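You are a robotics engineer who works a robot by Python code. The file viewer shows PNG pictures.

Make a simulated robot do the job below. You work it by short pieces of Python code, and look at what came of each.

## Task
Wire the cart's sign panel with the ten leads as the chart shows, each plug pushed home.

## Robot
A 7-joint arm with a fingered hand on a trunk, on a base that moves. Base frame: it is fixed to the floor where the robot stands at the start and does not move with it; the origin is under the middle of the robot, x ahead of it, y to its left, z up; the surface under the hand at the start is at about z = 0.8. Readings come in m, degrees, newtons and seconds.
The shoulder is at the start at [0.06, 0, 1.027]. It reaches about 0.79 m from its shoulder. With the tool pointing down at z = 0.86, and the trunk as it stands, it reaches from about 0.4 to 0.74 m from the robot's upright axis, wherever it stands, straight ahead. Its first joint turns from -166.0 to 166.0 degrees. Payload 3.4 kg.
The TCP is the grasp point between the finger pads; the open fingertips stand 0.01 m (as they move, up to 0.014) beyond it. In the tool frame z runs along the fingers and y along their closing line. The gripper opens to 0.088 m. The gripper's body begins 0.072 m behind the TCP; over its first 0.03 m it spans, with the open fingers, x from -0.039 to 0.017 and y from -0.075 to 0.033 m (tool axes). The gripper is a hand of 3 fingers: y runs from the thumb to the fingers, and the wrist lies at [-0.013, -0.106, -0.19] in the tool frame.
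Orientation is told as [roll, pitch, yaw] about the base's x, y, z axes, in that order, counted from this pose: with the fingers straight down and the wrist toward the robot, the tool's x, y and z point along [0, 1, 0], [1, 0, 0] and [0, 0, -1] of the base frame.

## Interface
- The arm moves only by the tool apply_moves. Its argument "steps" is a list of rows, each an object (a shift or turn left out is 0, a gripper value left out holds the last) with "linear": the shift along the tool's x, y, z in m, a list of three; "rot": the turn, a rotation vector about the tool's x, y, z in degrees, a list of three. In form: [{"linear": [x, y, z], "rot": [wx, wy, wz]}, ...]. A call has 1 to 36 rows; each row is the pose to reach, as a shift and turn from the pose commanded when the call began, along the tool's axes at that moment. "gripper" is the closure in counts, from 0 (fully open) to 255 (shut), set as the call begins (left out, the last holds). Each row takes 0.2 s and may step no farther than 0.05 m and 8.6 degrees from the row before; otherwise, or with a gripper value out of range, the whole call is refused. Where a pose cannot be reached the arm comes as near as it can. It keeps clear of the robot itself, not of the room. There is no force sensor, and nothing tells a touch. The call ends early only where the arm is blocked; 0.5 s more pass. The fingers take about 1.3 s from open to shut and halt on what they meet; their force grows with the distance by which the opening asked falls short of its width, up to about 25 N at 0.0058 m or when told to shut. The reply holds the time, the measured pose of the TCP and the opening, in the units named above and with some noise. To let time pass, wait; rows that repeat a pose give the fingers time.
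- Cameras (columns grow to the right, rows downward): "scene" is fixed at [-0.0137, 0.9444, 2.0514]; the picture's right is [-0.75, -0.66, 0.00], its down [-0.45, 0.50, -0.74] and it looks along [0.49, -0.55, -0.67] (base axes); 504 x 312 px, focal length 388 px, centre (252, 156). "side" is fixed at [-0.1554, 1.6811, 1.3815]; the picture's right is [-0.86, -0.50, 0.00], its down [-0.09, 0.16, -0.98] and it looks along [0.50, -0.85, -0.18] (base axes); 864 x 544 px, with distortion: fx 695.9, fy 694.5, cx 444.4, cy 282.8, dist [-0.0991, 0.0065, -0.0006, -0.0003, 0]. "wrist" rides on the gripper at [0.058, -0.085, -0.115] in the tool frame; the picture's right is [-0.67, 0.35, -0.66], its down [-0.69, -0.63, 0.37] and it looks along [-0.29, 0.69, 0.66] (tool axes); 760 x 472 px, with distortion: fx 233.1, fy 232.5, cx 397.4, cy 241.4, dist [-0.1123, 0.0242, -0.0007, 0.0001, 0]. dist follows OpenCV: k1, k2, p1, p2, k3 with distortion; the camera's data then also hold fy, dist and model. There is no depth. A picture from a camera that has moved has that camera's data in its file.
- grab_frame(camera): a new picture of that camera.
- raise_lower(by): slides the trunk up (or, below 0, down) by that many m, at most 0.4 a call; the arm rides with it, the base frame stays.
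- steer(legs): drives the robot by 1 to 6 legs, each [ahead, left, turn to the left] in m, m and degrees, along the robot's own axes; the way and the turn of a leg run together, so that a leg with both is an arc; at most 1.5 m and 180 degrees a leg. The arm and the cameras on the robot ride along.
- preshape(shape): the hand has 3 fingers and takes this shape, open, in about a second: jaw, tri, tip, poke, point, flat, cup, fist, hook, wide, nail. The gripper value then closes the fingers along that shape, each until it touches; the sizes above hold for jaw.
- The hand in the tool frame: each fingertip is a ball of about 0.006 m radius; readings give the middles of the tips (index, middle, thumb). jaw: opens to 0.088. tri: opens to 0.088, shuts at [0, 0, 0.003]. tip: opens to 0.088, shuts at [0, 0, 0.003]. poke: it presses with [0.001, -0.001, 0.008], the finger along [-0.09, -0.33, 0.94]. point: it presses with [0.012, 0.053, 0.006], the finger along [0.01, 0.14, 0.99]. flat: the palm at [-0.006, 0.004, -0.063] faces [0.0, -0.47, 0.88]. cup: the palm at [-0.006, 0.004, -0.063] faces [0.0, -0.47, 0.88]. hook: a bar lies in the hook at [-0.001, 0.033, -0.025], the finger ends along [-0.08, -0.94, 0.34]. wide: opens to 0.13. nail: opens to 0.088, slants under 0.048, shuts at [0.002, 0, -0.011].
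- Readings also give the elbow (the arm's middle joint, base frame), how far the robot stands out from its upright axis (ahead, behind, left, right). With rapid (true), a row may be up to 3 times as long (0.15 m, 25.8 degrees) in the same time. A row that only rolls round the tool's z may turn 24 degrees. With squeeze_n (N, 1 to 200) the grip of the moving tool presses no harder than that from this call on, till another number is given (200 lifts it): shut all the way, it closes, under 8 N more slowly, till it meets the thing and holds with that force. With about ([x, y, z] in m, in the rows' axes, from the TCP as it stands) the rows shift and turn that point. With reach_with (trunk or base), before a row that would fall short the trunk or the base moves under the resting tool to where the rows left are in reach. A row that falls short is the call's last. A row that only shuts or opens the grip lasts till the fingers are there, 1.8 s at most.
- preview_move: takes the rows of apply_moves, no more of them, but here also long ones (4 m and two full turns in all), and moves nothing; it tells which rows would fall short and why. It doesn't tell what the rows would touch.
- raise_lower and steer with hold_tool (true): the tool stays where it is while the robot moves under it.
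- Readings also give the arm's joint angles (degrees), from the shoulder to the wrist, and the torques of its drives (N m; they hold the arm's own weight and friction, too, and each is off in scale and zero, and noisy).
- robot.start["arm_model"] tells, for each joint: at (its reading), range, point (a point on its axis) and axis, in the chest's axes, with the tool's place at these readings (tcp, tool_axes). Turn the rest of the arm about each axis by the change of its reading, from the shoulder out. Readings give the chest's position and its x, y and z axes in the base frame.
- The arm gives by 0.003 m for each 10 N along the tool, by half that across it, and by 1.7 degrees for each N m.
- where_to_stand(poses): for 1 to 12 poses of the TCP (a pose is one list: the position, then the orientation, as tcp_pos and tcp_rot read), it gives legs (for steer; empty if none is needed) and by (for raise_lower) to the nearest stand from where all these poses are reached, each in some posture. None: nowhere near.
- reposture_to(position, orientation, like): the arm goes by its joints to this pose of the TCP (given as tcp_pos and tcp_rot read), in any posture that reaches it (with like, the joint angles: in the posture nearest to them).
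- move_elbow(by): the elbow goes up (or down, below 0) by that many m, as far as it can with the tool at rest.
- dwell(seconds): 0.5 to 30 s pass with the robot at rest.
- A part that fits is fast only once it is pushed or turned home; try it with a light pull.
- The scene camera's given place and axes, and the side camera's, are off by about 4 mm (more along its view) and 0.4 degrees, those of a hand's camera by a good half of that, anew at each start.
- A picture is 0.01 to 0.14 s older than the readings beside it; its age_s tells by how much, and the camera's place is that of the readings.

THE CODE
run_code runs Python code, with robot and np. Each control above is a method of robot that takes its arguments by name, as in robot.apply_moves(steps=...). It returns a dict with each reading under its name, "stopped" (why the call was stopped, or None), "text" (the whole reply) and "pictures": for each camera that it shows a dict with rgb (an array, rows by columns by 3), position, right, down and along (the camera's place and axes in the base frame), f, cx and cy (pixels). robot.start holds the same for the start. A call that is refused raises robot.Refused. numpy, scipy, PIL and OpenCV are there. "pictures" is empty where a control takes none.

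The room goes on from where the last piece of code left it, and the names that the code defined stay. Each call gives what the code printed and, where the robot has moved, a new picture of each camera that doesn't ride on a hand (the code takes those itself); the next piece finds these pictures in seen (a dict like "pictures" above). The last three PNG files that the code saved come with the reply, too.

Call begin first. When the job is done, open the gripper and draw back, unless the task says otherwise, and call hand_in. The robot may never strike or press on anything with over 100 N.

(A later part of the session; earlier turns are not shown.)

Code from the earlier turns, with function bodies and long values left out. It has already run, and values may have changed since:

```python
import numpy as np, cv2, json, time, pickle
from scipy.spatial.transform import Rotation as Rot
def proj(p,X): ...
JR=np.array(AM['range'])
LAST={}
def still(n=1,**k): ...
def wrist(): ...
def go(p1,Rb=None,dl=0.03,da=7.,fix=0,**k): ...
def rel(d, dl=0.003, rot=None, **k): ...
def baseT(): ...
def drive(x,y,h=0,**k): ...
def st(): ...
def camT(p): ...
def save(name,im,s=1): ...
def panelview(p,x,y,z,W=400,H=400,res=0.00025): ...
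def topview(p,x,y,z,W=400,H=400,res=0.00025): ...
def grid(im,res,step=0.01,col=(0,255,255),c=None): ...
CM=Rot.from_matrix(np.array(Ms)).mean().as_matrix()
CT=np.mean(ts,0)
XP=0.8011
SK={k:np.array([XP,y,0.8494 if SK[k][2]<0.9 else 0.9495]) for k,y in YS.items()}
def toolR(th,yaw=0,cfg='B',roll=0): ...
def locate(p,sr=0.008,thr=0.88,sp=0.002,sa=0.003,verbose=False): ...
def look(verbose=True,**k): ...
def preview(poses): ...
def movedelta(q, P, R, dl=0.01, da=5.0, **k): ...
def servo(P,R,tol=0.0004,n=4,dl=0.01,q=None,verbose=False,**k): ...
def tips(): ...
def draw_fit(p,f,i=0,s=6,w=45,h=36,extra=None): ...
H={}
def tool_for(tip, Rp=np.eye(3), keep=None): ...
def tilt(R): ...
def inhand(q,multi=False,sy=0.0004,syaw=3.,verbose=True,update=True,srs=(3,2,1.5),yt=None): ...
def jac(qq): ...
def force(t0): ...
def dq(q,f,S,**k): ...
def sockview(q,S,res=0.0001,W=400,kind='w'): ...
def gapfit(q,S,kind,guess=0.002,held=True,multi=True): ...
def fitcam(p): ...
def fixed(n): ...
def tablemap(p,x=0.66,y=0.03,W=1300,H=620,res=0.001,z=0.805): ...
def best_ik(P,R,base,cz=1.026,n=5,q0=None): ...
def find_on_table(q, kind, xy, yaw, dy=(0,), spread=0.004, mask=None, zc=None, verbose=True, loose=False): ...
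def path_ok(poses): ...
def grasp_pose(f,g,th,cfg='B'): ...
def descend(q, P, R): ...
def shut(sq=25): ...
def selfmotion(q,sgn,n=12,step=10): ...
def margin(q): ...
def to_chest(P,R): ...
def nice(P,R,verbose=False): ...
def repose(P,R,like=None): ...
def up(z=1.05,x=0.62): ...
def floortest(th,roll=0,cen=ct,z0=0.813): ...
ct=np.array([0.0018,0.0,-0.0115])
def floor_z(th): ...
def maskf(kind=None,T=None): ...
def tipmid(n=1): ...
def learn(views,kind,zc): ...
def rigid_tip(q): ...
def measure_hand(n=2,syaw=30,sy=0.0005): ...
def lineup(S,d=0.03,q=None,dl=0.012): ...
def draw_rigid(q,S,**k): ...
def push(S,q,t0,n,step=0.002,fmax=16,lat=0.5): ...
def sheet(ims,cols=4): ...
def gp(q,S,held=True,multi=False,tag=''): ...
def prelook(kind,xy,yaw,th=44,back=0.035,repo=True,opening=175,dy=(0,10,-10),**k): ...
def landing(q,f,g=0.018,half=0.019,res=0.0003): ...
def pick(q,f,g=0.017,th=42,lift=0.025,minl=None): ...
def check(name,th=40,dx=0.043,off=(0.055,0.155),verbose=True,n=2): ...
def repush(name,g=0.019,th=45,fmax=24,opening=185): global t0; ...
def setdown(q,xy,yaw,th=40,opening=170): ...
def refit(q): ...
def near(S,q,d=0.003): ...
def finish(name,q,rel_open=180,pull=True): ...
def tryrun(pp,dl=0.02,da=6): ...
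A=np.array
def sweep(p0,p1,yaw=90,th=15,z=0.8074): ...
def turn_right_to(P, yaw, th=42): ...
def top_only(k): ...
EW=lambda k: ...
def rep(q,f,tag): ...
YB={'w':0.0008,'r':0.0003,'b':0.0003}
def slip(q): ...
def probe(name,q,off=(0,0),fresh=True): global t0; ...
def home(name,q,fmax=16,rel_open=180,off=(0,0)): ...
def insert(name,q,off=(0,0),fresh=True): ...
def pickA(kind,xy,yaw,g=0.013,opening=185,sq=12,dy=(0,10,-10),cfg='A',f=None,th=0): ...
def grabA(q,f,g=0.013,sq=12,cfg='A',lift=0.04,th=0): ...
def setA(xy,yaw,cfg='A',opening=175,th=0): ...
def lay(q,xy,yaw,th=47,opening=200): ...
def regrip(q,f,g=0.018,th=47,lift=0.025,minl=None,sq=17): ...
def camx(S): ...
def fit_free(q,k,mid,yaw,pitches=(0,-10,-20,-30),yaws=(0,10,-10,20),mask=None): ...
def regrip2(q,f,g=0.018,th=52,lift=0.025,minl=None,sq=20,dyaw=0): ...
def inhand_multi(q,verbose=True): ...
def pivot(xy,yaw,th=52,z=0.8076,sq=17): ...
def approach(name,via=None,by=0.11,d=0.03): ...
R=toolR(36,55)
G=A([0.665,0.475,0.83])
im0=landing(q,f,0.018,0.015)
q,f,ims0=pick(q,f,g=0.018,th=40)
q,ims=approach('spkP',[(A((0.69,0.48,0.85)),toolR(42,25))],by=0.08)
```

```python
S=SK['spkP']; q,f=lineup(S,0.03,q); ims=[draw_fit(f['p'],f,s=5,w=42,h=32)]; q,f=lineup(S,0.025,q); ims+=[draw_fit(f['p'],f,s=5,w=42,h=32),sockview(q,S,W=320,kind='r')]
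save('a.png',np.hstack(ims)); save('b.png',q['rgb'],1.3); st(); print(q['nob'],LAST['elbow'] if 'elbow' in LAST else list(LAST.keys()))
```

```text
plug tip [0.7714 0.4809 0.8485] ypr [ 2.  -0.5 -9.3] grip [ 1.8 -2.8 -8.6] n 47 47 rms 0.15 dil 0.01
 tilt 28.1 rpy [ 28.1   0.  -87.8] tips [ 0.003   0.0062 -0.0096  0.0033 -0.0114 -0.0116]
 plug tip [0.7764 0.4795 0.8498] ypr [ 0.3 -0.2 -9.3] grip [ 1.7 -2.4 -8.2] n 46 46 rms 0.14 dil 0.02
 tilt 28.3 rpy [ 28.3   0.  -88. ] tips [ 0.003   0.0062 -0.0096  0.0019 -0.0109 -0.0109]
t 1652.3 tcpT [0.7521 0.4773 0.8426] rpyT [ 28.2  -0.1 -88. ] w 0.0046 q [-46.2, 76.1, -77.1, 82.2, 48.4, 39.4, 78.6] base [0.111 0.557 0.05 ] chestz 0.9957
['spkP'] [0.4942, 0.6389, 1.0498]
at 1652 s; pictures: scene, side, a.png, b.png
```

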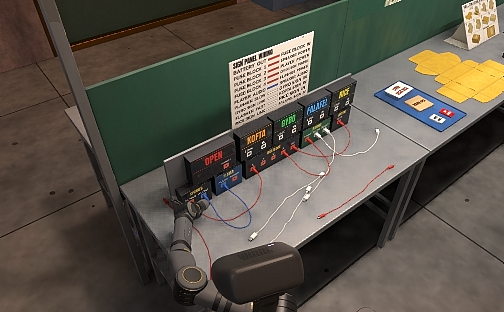

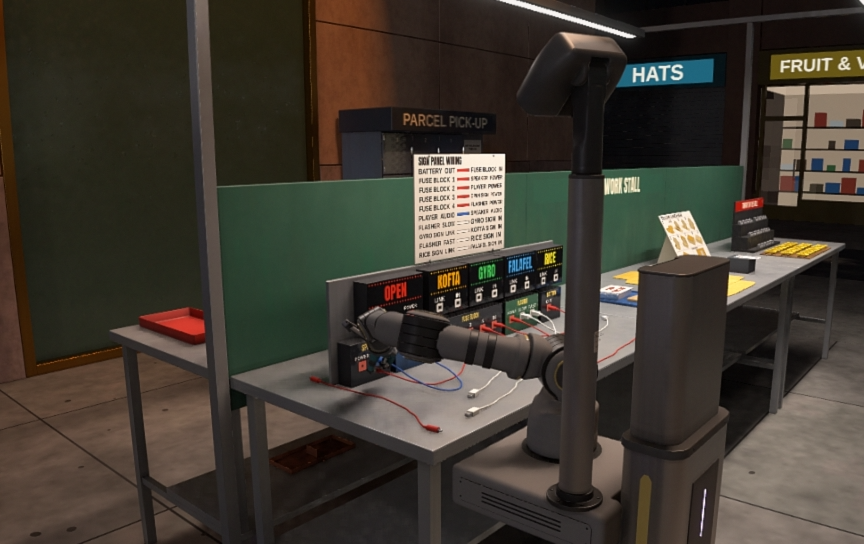

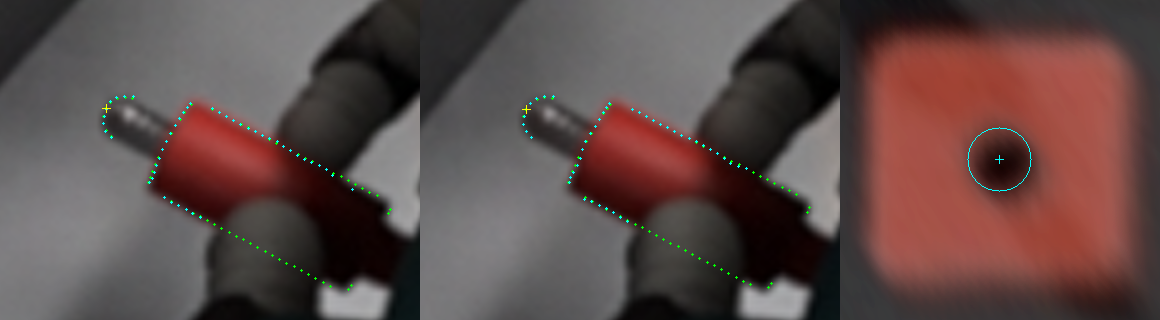

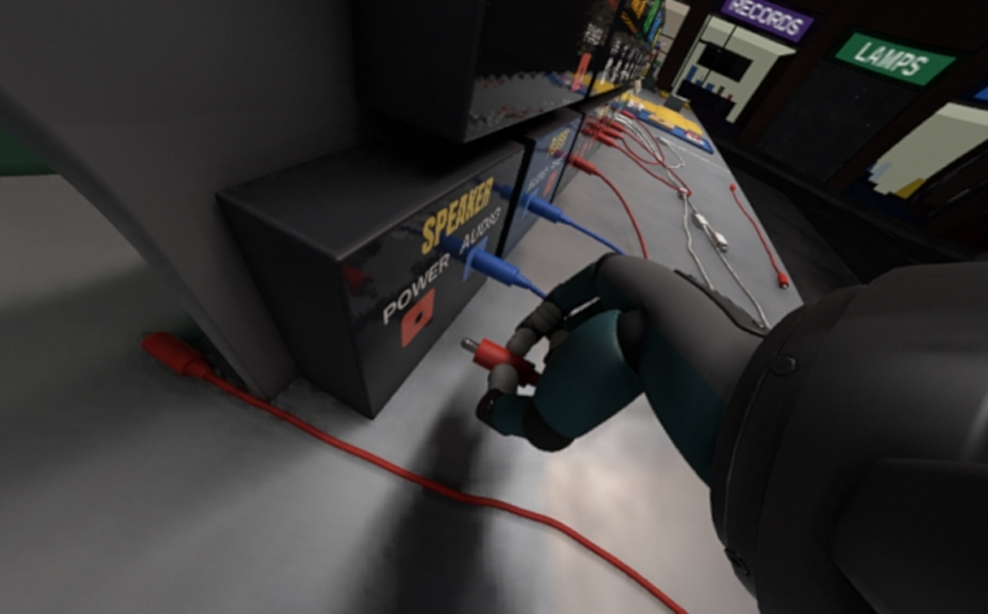

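```python
ok,q,ims=insert('spkP',q); save('a.png',np.hstack(ims)); st()
```

```text
refit: side shift -0.07 mm, along sight -0.16 40
 near [-1.5 -1.  -0.8] []
 probe (-1.9 0.5 0.2):0 (-0.3 0.5 0.0):-0 (-0.4 0.5 -0.3):1 (0.2 1.1 -0.3):1 (1.4 -0.8 -1.9):3 (3.7 0.9 0.1):3 | slip [-0.5  0.3 -0.2] [ 0.  -7.7 -1.7] 34 []
MISS
t 1670.0 tcpT [0.776  0.4762 0.8418] rpyT [ 28.2  -0.2 -88. ] w 0.0052 q [-41.4, 78.2, -77.2, 73.5, 47.2, 42.5, 81.9] base [0.111 0.557 0.05 ] chestz 0.996
at 1670 s; pictures: scene, side, a.png
```

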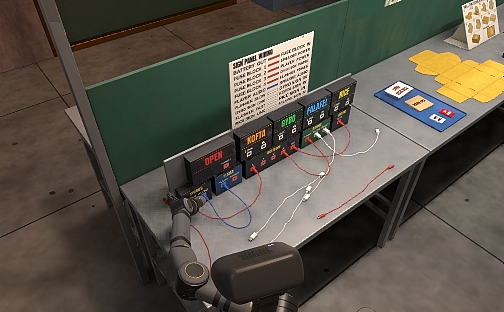

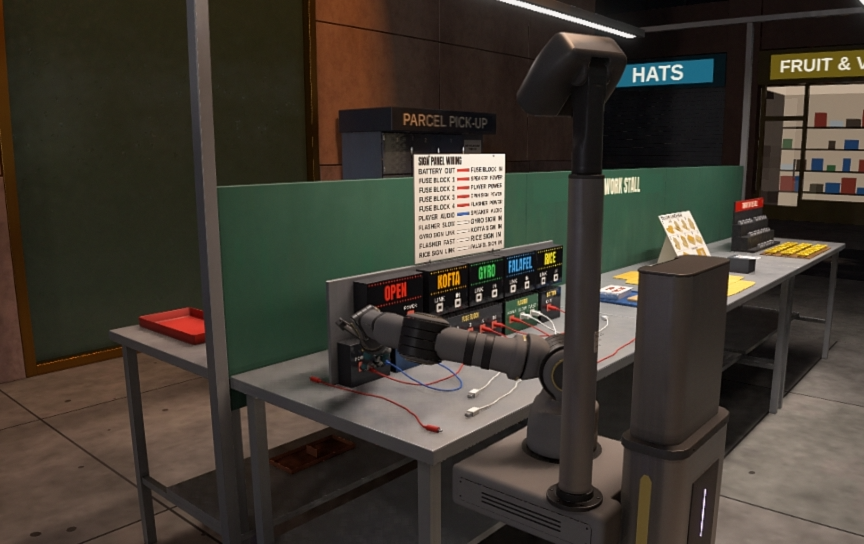

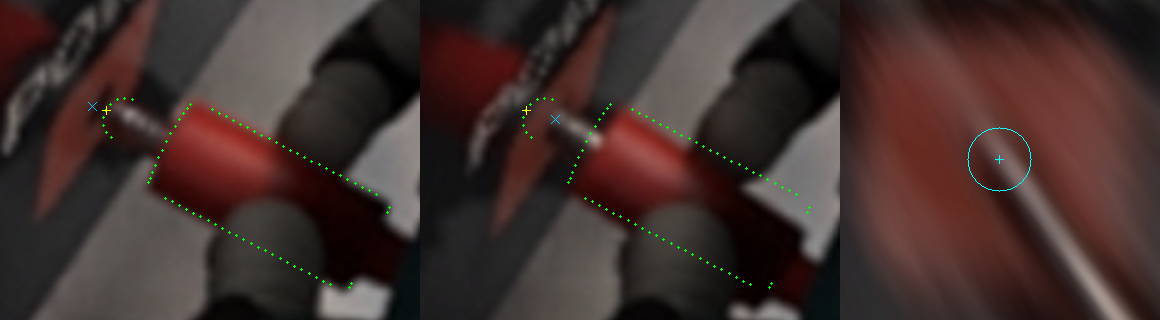

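```python
rel([-0.04,0,0],0.008)
ok=tryrun([(A((0.68,0.478,0.835)),toolR(30,45))],dl=0.01); q=look(False)
setdown(q,(0.668,0.472),50,th=30,opening=175)
q=look(); save('a.png',grid(topview(q,0.665,0.475,0.803,600,600,0.0004),0.0004,0.02))
```

```text
loc ['spkP', 'plP', 'open', 'kL', 'kI'] rms 0.04 dP [ 1.1  0.6 -0.4] dR [-0.02  0.07 -0.03]
at 1681 s; pictures: scene, side, a.png
```

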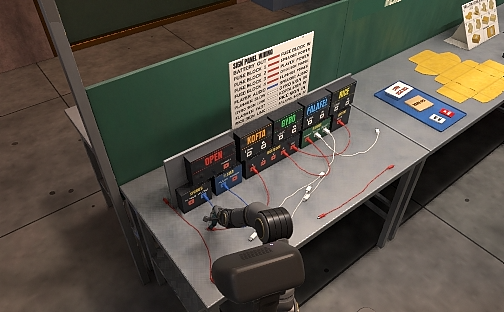

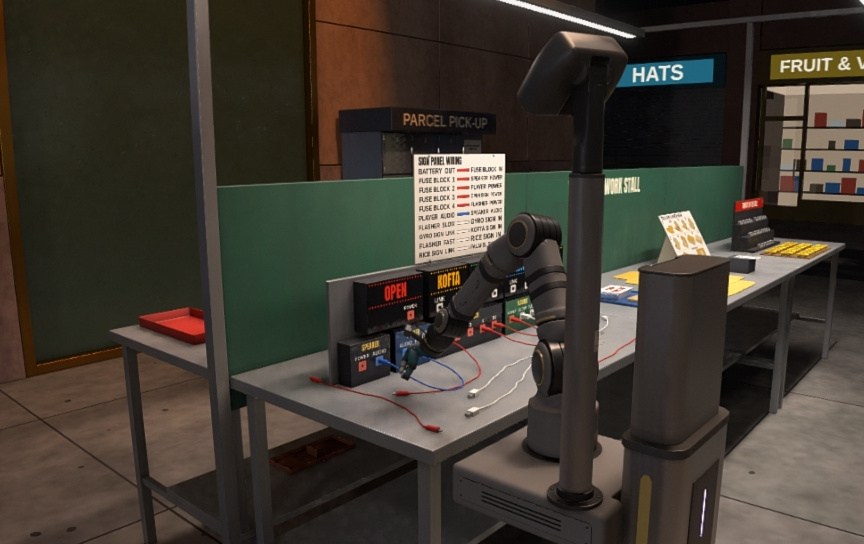

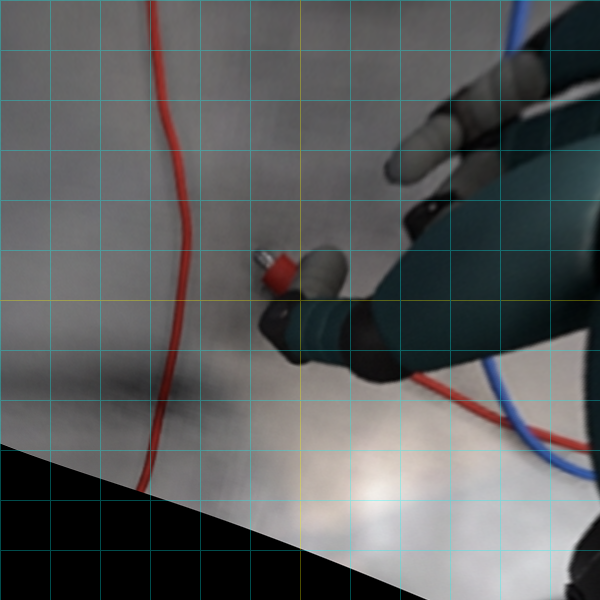

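```python
q,f=prelook('r',(0.668,0.476),46,th=44,opening=185,repo=False)
q,f,ims0=pick(q,f,g=0.021,th=44,lift=0.015)
print('tilt',tilt(tool_for(S)[1]))
save('b.png',np.hstack(ims0))
```

```text
loc ['spkP', 'plP', 'open', 'kL', 'kI'] rms 0.05 dP [ 1.3  0.5 -0.6] dR [-0.12  0.06  0.13]
t 1682.4 tcpT [0.6532 0.49   0.8227] rpyT [ 44.   -0.2 -44.4] w 0.0249 q [56.9, 35.8, 42.1, 125.7, -2.6, -24.7, 30.8] base [0.111 0.557 0.05 ] chestz 0.9955
 on table: mid [0.6684 0.4762 0.8053] ypr [48.  -0.1  0. ] n 71 71 rms 0.10
 at grasp, off by [-0.2 -0.4  0.6] 4
 on table: mid [0.6654 0.4796 0.8055] ypr [47.1  0.8 -0.1] n 62 61 rms 0.12
 plug tip [0.682  0.4928 0.8246] ypr [43.4 -5.3 -1.8] grip [  1.3  -2.3 -12.1] n 61 61 rms 0.11 dil 0.06
 width 0.0072 tips [  3.4   8.1  -9.9   1.8 -13.4 -12.1] pinch in plug frame [-19.3   0.5  -0. ]
tilt 38.35941914712801
at 1694 s; pictures: scene, side, b.png
```

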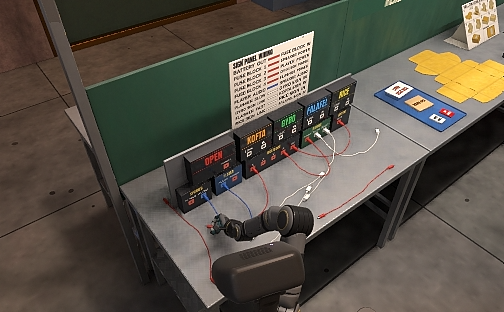

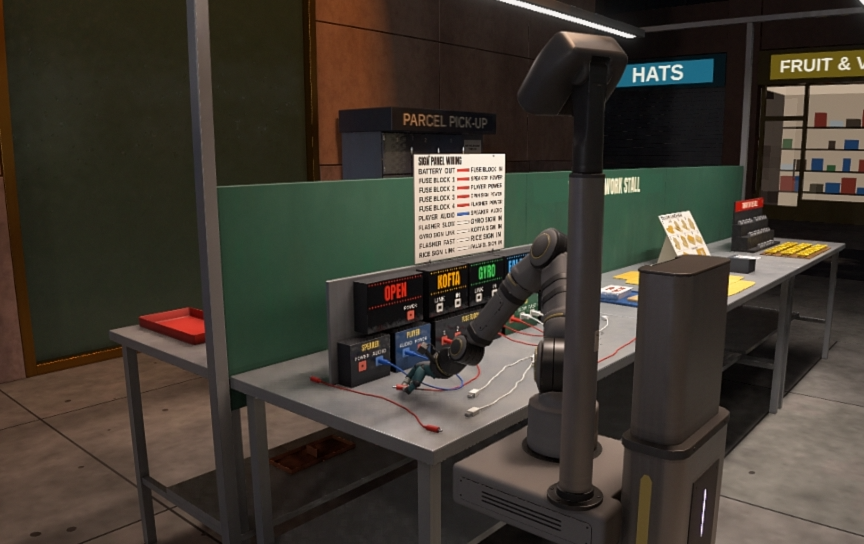

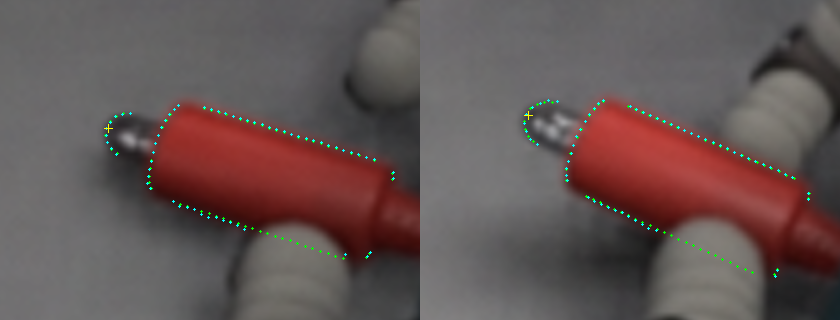

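```python
FIX={'hist':[]}
def look(verbose=True,**k):
    still(1); p=camT(wrist()); q=locate(p,verbose=verbose,**k)
    if q['nob']:
        FIX['hist'].append((q['tcp'].copy(),q['dP'].copy(),q['dR'].copy(),baseT().copy())); FIX['hist']=FIX['hist'][-6:]
    else:
        hs=[h for h in FIX['hist'] if np.linalg.norm(h[0]-q['tcp'])<0.04 and np.linalg.norm(h[3][:2]-baseT()[:2])<0.005]
        if hs:
            dP=np.mean([h[1] for h in hs],0); dR=Rot.from_rotvec(np.mean([h[2] for h in hs],0),degrees=True).as_matrix()
            q['tcp']=q['tcp']+dP; q['R']=dR@q['R']; q['position']=q['tcp']+q['R']@CT; q['right'],q['down'],q['along']=(q['R']@CM).T
    return q
ok=tryrun([(A((0.69,0.478,0.825)),toolR(46,25))],dl=0.01)
q,f=pivot((0.695,0.478),20,th=55,sq=22); ims0=[draw_fit(f['p'],f,s=5,w=42,h=32)]
q,ims=approach('spkP',[(A((0.70,0.48,0.845)),toolR(48,10))],by=0.08); save('a.png',np.hstack(ims0+ims)); print(q['nob'])
```

```text
pinch at [0.6953 0.477  0.8081] 5
 tilt 37.8 g 0.01879788251681052 56 56 0.11057748542999125 pinch [-18.8   0.4  -1.8]
 cam clearance 0.030
 plug tip [0.7722 0.4772 0.8497] ypr [-4.1 -0.9 -5.4] grip [  4.4  -2.5 -11.1] n 58 58 rms 0.12 dil -0.10
 tilt 36.7 rpy [ 36.7   0.  -90.1] tips [ 0.0048  0.0067 -0.0105  0.0034 -0.0126 -0.0118]
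t 1708.4 tcpT [0.7453 0.476  0.8359] rpyT [ 37.2  -0.2 -95.9] w 0.0056 q [17.7, 48.3, 30.5, 87.3, 90.0, -59.9, -12.5] base [0.111 0.557 0.05 ] chestz 0.9944
 cam clearance 0.039
['spkP']
at 1708 s; pictures: scene, side, a.png
```

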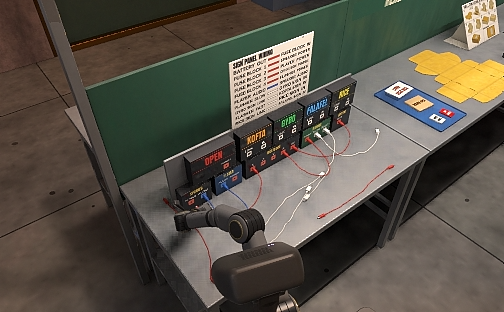

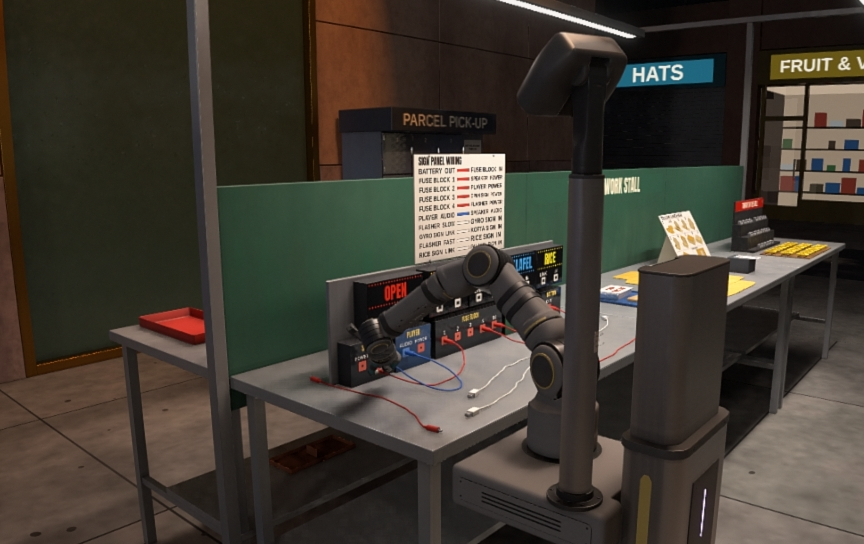

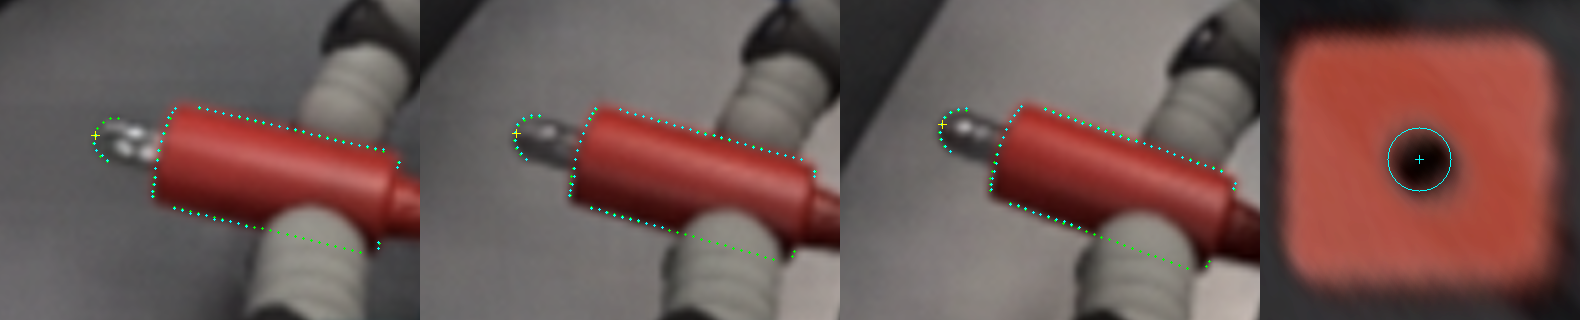

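```python
print(JR.T); P,R=tool_for(S+[0.012,0,0]); print(preview([(P,R)])[:100])
q,f=lineup(S,0.022,q)
ok,q,ims=insert('spkP',q); save('a.png',np.hstack(ims)); st()
```

```text
[[-164.  -84. -147.    2. -164. -115. -172.]
 [ 164.  118.  147.  147.  164.  115.  172.]]
every row is in reach
fingertips at the last pose, as now bent (base frame): [[0.855, 0.324, 0.851],
 plug tip [0.7781 0.4807 0.8485] ypr [ 2.2  1.3 -5. ] grip [  3.7  -2.2 -10.6] n 58 58 rms 0.13 dil -0.07
 tilt 38.0 rpy [ 38.    0.  -92.1] tips [ 0.0042  0.0072 -0.0101  0.0034 -0.0126 -0.0118]
 refit: side shift -0.26 mm, along sight -0.27 49
 near [-4.4  0.5  0.6] ['spkP']
 probe (-1.7 0.1 1.6):-0 (-0.5 -0.7 -1.6):-0 (0.7 -1.4 -1.1):-1 (1.1 -0.2 -0.5):-0 (0.1 0.3 -0.7):1 (2.9 0.6 0.3):1 | slip [-1.2 -0.2 -0.1] [ 0.  -2.2  0. ] 50 []
 depth:force 4.5:4 5.0:6 6.6:9 7.0:10 10.4:9 12.8:10 13.2:13 13.9:15 lat [0.3 0.5] [15.2 -0.3 -1.1]
 gap 0.30 [ 0.5 -0.8 -0. ] 38 33
 pull [-3.1  0.1 -1.9] gap 1.22 36; push [13.7 -1.1 -0.3] gap 0.96 33; released: gap 1.12 [-3.2 -2.3  0.1] 46 39 0
spkP gap [-0.63, -0.63] [-1.5 -0.5 -0.1] 59 53 []
HOME
t 1757.2 tcpT [0.7574 0.4127 0.8856] rpyT [ 40.    0.1 -89.6] w 0.0268 q [28.1, 41.6, 31.1, 89.5, 87.9, -47.6, -20.7] base [0.111 0.557 0.05 ] chestz 0.9952
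at 1757 s; pictures: scene, side, a.png
```

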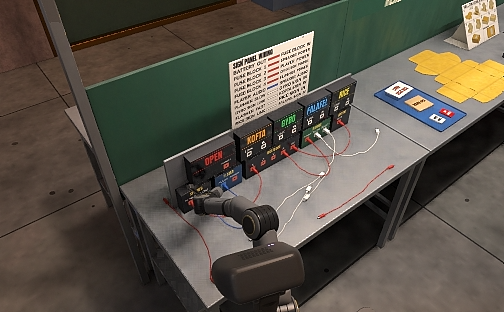

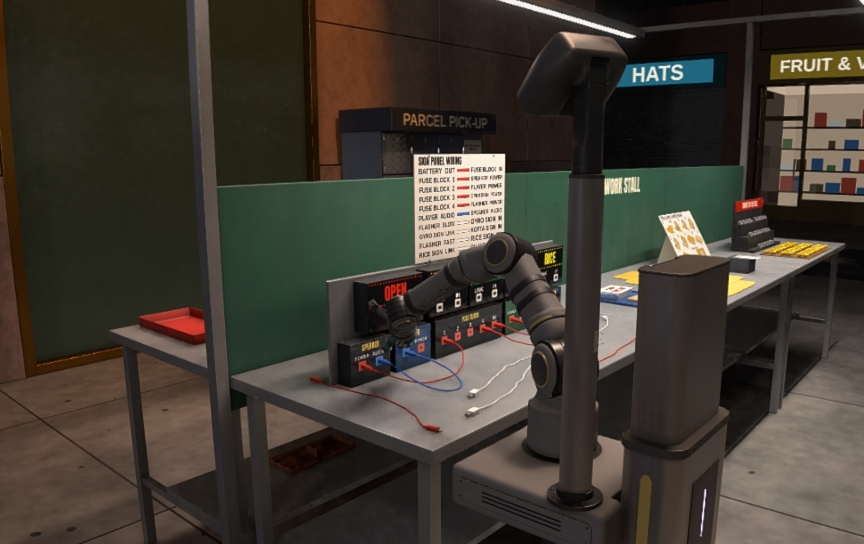

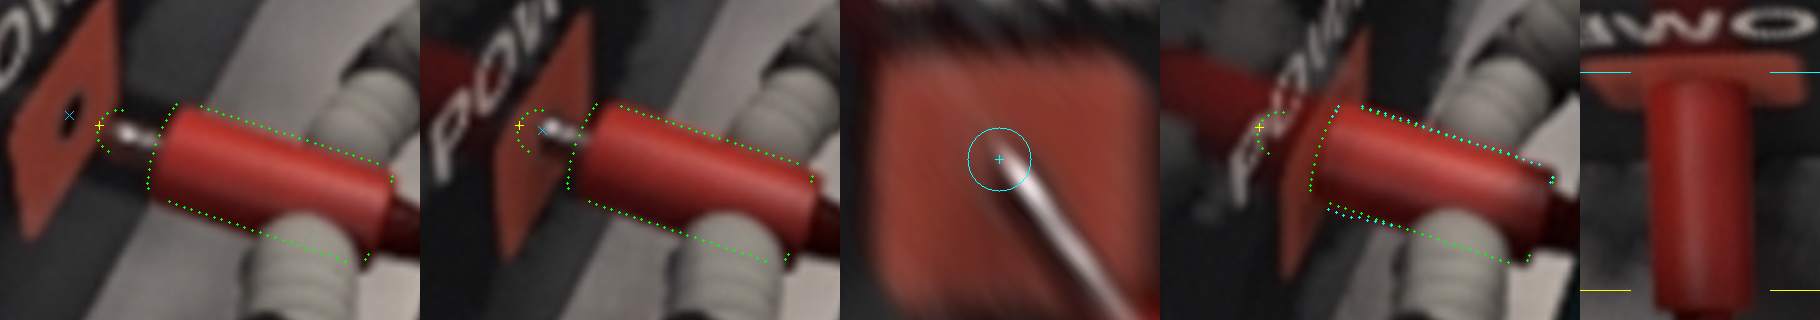

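```python
print({k:v for k,v in robot.start.items() if k not in('pictures','arm_model','text')}.keys()); print(robot.start['text'][:1500])
up(1.02,0.60); drive(-0.02,0.10); ps=fixed('scene'); save('b.png',tablemap(ps,0.62,0.03,1300,480,0.001))
q,f=prelook('w',(0.555,0.058),103,th=35,opening=175)
save('a.png',landing(q,f,0.018,0.019)); save('c.png',q['rgb'],1.3)
```

```text
dict_keys(['stopped', 't', 'tcp_pos', 'tcp_rot', 'gripper_width', 'shape', 'fingertips', 'joint angles', 'joint torques', 'elbow', 'trunk travel left (down, up)', 'robot x, y, heading', 'stands out', 'chest position', 'chest axes'])
t: 0.0
tcp_pos: [0.4421, -0.1405, 1.2745]
tcp_rot: [0.0, 0.0, 0.0]
gripper_width: 0.0873
shape: jaw
fingertips: [[0.0051, 0.0488, 0.0027], [-0.009, 0.0502, 0.0028], [-0.0001, -0.0503, 0.0009]]
joint angles: [14.2, 6.8, -18.0, 54.2, 20.4, 86.6, -26.7]
joint torques: [0.05, -5.63, 0.27, -4.38, 0.15, -0.25, 0.05]
elbow: [0.1195, -0.0257, 1.2819]
trunk travel left (down, up): [-0.5, 0.09]
robot x, y, heading: [0.0009, 0.001, -0.3]
stands out: [0.507, 0.245, 0.24, 0.237]
chest position: [-0.0009, 0.0002, 1.0264]
chest axes: [[1.0, 0.0, 0.0004], [0.0, 1.0, -0.0003], [-0.0004, 0.0003, 1.0]]
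loc ['plP', 'open', 'f2', 'f3', 'kL', 'kI', 'gL', 'gI'] rms 0.06 dP [ 0.6 -0.3  0.7] dR [ 0.03 -0.11  0.04]
t 1769.5 tcpT [0.5349 0.0545 0.8253] rpyT [34.7  0.2 13.4] w 0.0282 q [34.9, 45.3, 14.9, 88.2, 53.1, 47.9, -64.3] base [-0.021  0.102 -0.45 ] chestz 0.9961
 on table: mid [0.5532 0.0601 0.8051] ypr [104.2  -0.4   0.5] n 128 115 rms 0.24
at 1770 s; pictures: scene, side, b.png, a.png, c.png
```

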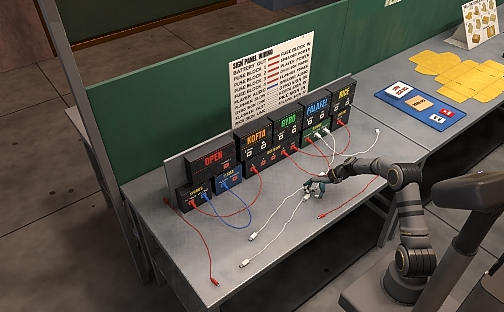

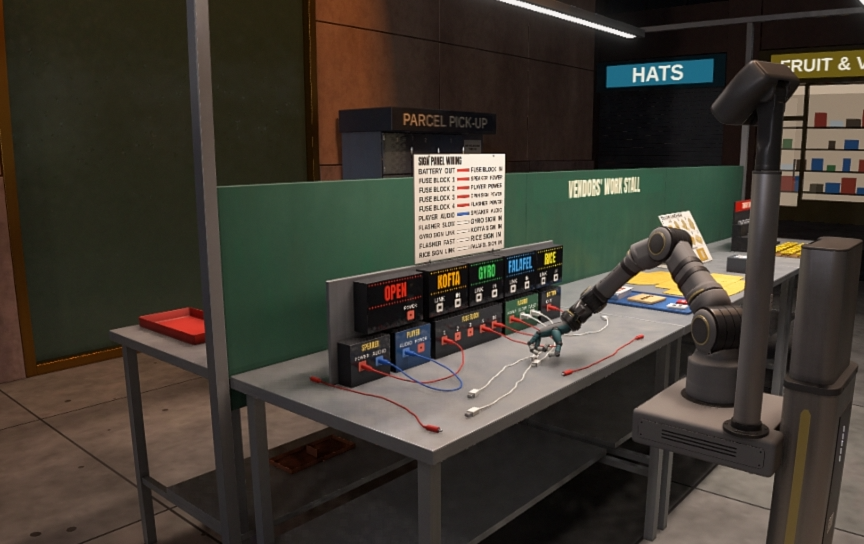

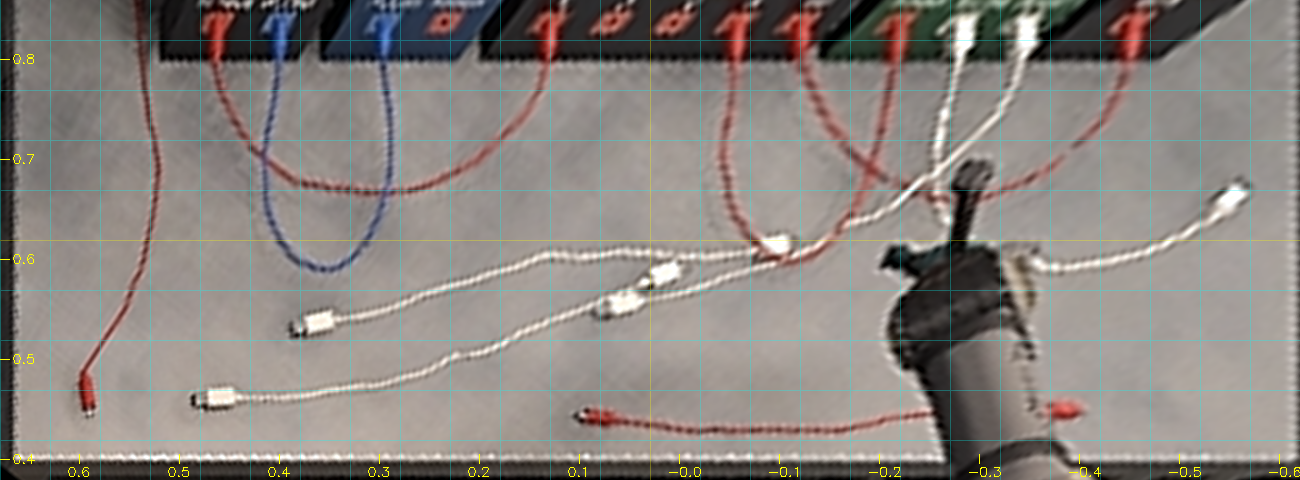

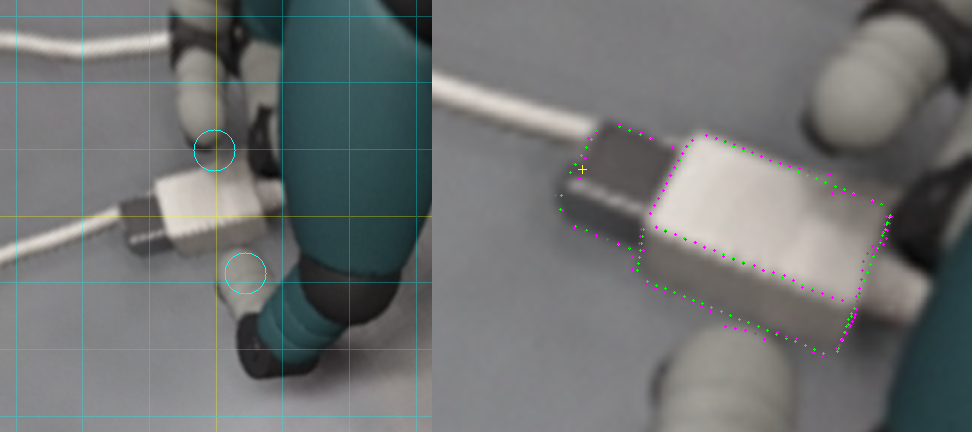

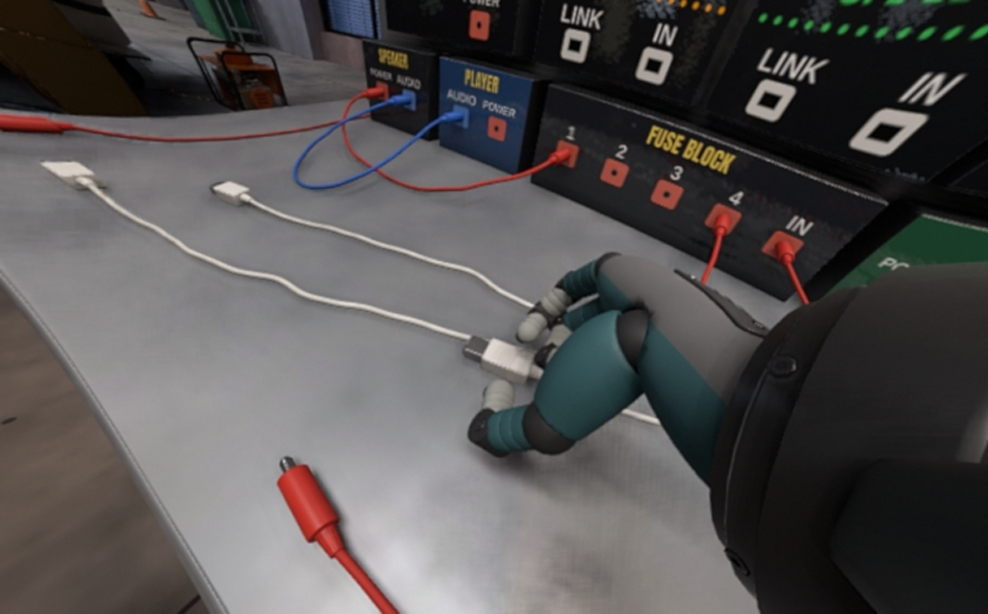

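```python
q,f,ims0=pick(q,f,g=0.018,th=39,minl=70,lift=0.03)
save('a.png',np.hstack(ims0)); q=look(False); save('b.png',q['rgb'],1.3); print('tilt',tilt(tool_for(SK['rI'])[1]))
```

```text
at grasp, off by [-0.1  0.3  1.4] 5
 on table: mid [0.5541 0.0617 0.8049] ypr [100.5  -4.3  -2.4] n 112 99 rms 0.27
 plug tip [0.5449 0.0844 0.8414] ypr [104.   -9.9   1.4] grip [  1.9  -1.6 -10.9] n 103 90 rms 0.28 dil -0.10
 width 0.0112 tips [  3.1  10.   -9.5   2.4 -15.1 -10.7] pinch in plug frame [-16.9   0.9  -0.3]
tilt 29.354551052236005
at 1782 s; pictures: scene, side, a.png, b.png
```

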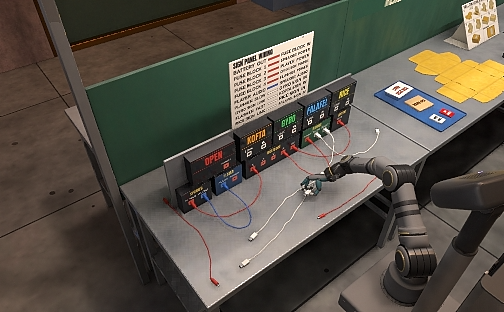

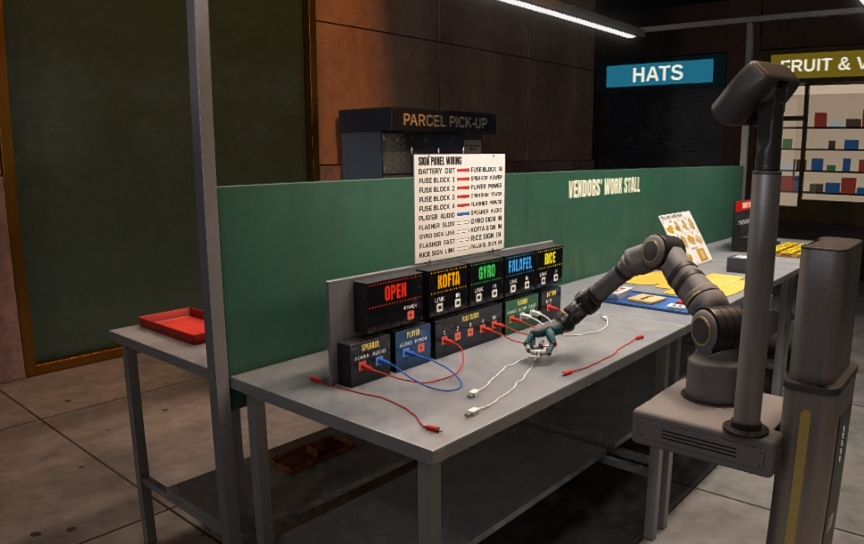

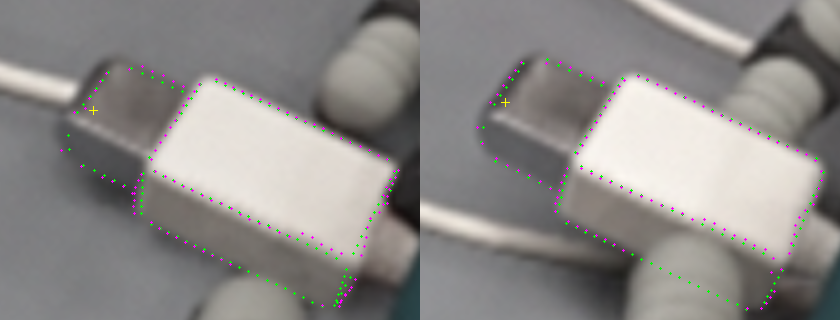

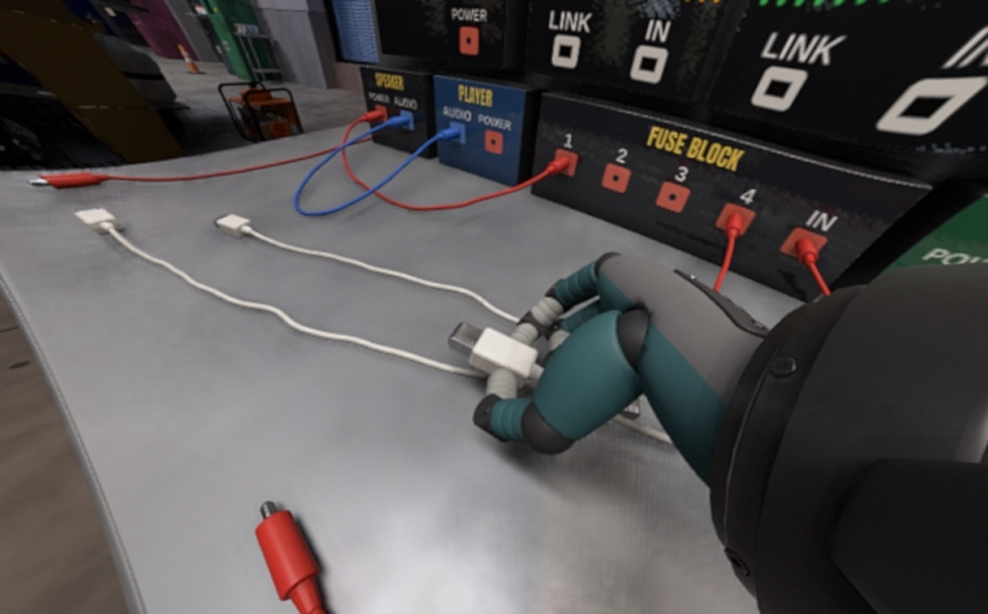

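```python
def pivotw(xy,yaw,th=50,z=0.8076,sq=22):
    pm=lambda:(tips()[0]+tips()[2])/2
    R=toolR(th-8,yaw); c_=pm()*[1,0,1]; G=A([xy[0],xy[1],z])
    go(G+[0,0,0.015]-R@c_,R,dl=0.012); still(1,gripper=255,squeeze_n=9); q=look(False)
    R=toolR(th,yaw); q=servo(G+[0,0,0.007]-R@c_,R,q=q,n=2,tol=0.0006); movedelta(q,G-R@c_,R,dl=0.002); q=look(False)
    print(' pinch at',q['tcp']+q['R']@c_,len(q['nob'])); still(2,gripper=255,squeeze_n=sq); rel([0,0,0.02],0.005)
    q=look(False); H['ys']=[tipmid()[1]]; H['yt']=float(np.mean(H['ys']))+YB[H['kind']]; f=inhand(q,multi=True,sy=0.0005,syaw=30); print(' tilt',tilt(tool_for(SK['f1'])[1]).round(1),'g',H['g'],'pinch',(f['R'].T@(pm()-f['c'])*1000).round(1))
    return q,f
drive(-0.04,0.0)
ok=tryrun([(A((0.48,-0.08,0.84)),toolR(39,115)),(A((0.51,-0.13,0.835)),toolR(40,100))],dl=0.012)
q,f=pivotw((0.51,-0.13),100,th=50); save('a.png',draw_fit(f['p'],f)); st()
ps=fixed('scene'); save('b.png',tablemap(ps,0.62,-0.2,900,480,0.001))
```

```text
pinch at [ 0.5094 -0.13    0.8083] 5
 plug tip [ 0.5046 -0.102   0.8332] ypr [ 98.8 -13.1   0.8] grip [ 2.1 -1.2 -9.6] n 111 99 rms 0.27 dil -0.02
 tilt 37.4 g 0.01686071675766497 pinch [-17.4   1.2   0.5]
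t 1795.6 tcpT [ 0.5098 -0.1226  0.8185] rpyT [50.6  0.1 10.2] w 0.0109 q [43.4, 60.1, 11.7, 69.5, 54.7, 67.9, -58.8] base [-0.037  0.001  0.25 ] chestz 0.9957
at 1796 s; pictures: scene, side, a.png, b.png
```

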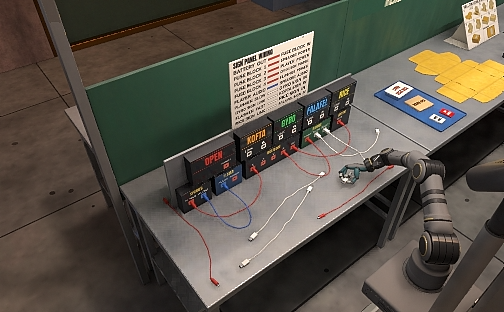

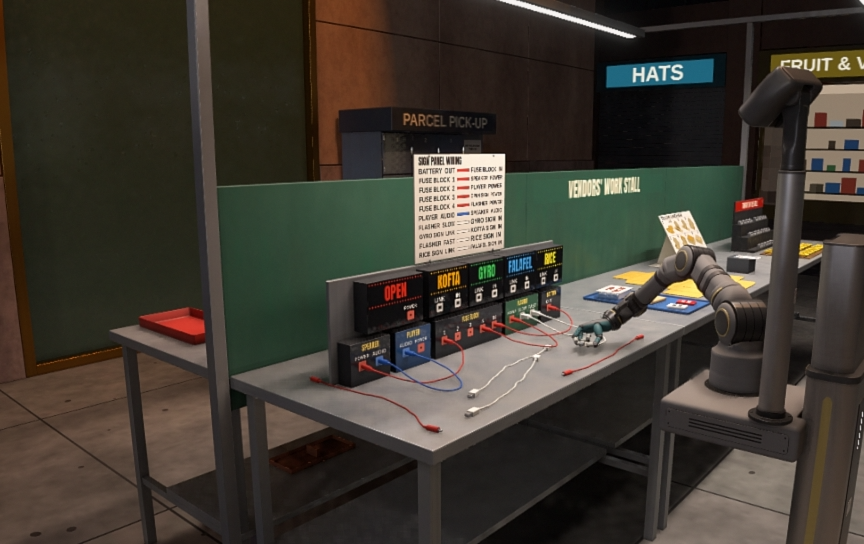

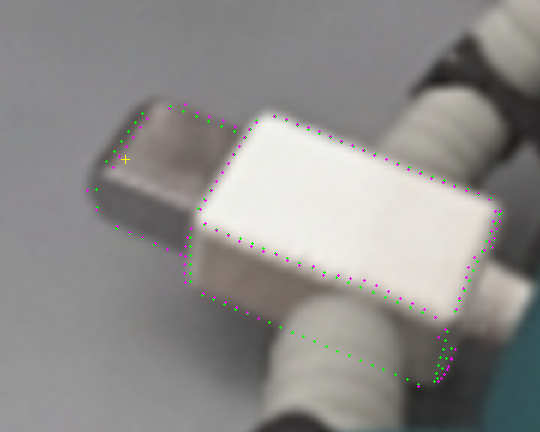

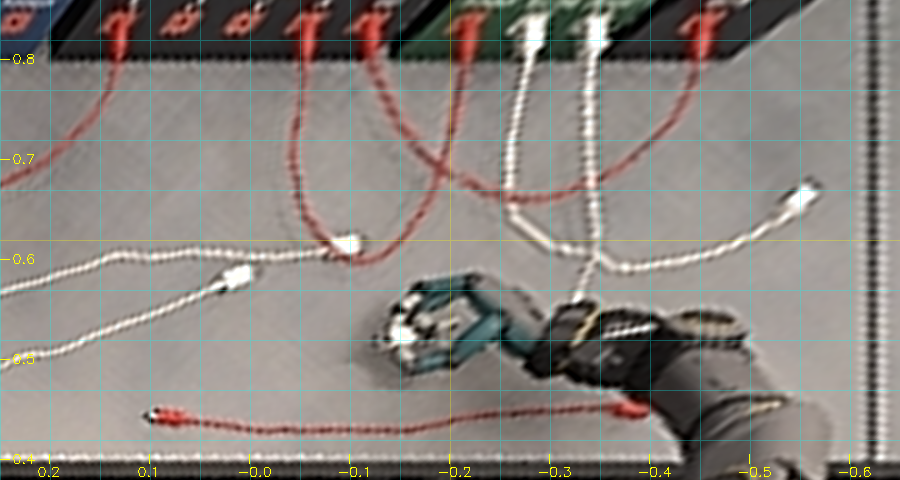

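```python
ok=tryrun([(A((0.54,-0.13,0.87)),toolR(42,70)),(A((0.60,-0.14,0.91)),toolR(44,25))],dl=0.012)
drive(0.06,-0.06,hold_tool=True)
ok=ok and tryrun([(A((0.66,-0.18,0.96)),toolR(44,0)),(A((0.68,-0.25,1.0)),toolR(46,0))],dl=0.012); st()
if ok:
    drive(0.09,-0.20); st()
q=look(False); H['ys'].append(tipmid()[1]); f=inhand(q,multi=True,sy=0.0005,syaw=30); print(tilt(tool_for(SK['rI'])[1])); save('a.png',draw_fit(f['p'],f))
```

```text
t 1807.9 tcpT [ 0.6788 -0.2504  1.0008] rpyT [ 46.3   0.3 -90. ] w 0.0095 q [-26.7, 29.0, -49.4, 94.3, 153.0, -19.3, -60.7] base [ 0.061 -0.056  0.05 ] chestz 0.9939
t 1809.5 tcpT [ 0.7086 -0.3901  0.9994] rpyT [ 46.3   0.1 -90. ] w 0.0095 q [-26.7, 29.1, -49.4, 94.4, 153.0, -19.2, -60.7] base [ 0.095 -0.197  0.15 ] chestz 0.9954
 plug tip [ 0.7314 -0.3892  1.0185] ypr [  1.1 -16.5   1.5] grip [ 3.4 -1.3 -9.9] n 106 90 rms 0.28 dil 0.05
29.830777674032152
at 1810 s; pictures: scene, side, a.png
```

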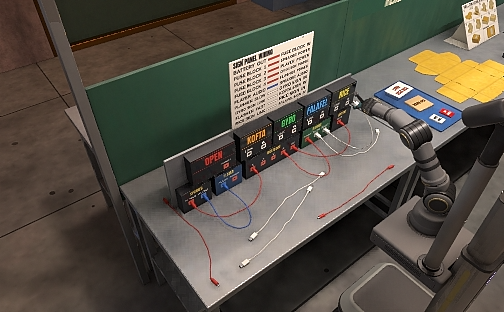

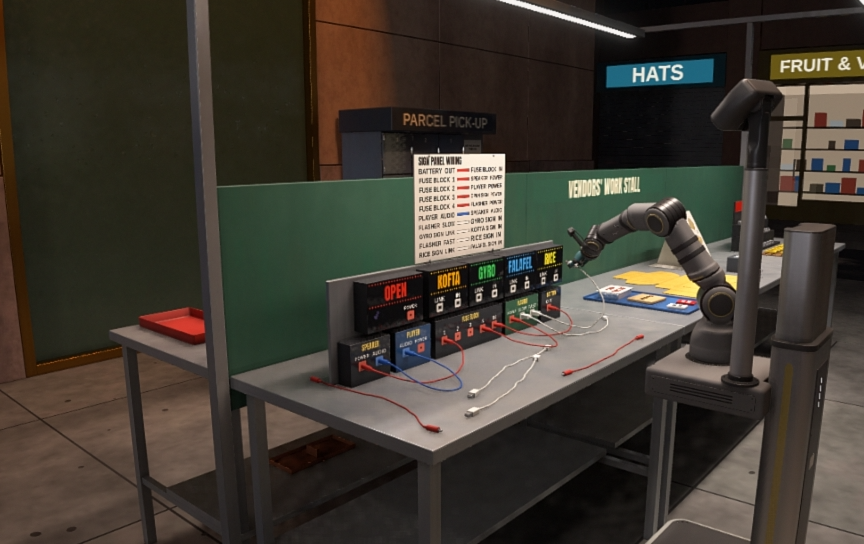

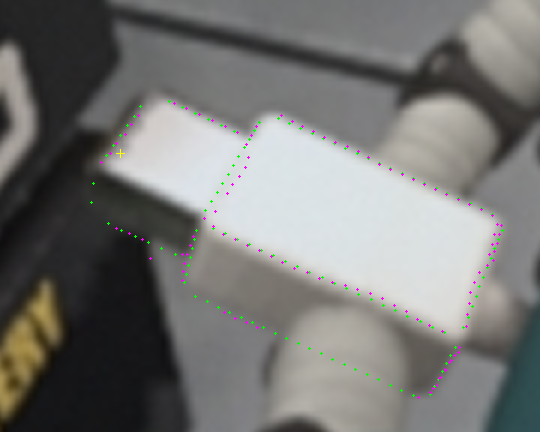

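```python
S=SK['rI']; q=look(); pd=fixed('side')
a=grid(panelview(q,XP,-0.42,0.99,500,500,0.0005),0.0005,0.02)
u=proj(pd,A([0.8,-0.42,1.03])).astype(int); b=cv2.resize(pd['rgb'][u[1]-50:u[1]+50,u[0]-50:u[0]+60],None,fx=5,fy=5,interpolation=cv2.INTER_CUBIC)
save('a.png',np.hstack([a,b])); print('camera',q['position'])
save('b.png',grid(panelview(pd,XP,0.3,0.96,1000,500,0.0006),0.0006,0.02)); save('c.png',q['rgb'],1.3)
```

```text
loc ['rL', 'rI'] rms 0.00 dP [-1.1 -1.   0. ] dR [-0.03  0.02 -0.02]
camera [ 0.6652 -0.3059  1.1214]
at 1810 s; pictures: scene, side, a.png, b.png, c.png
```

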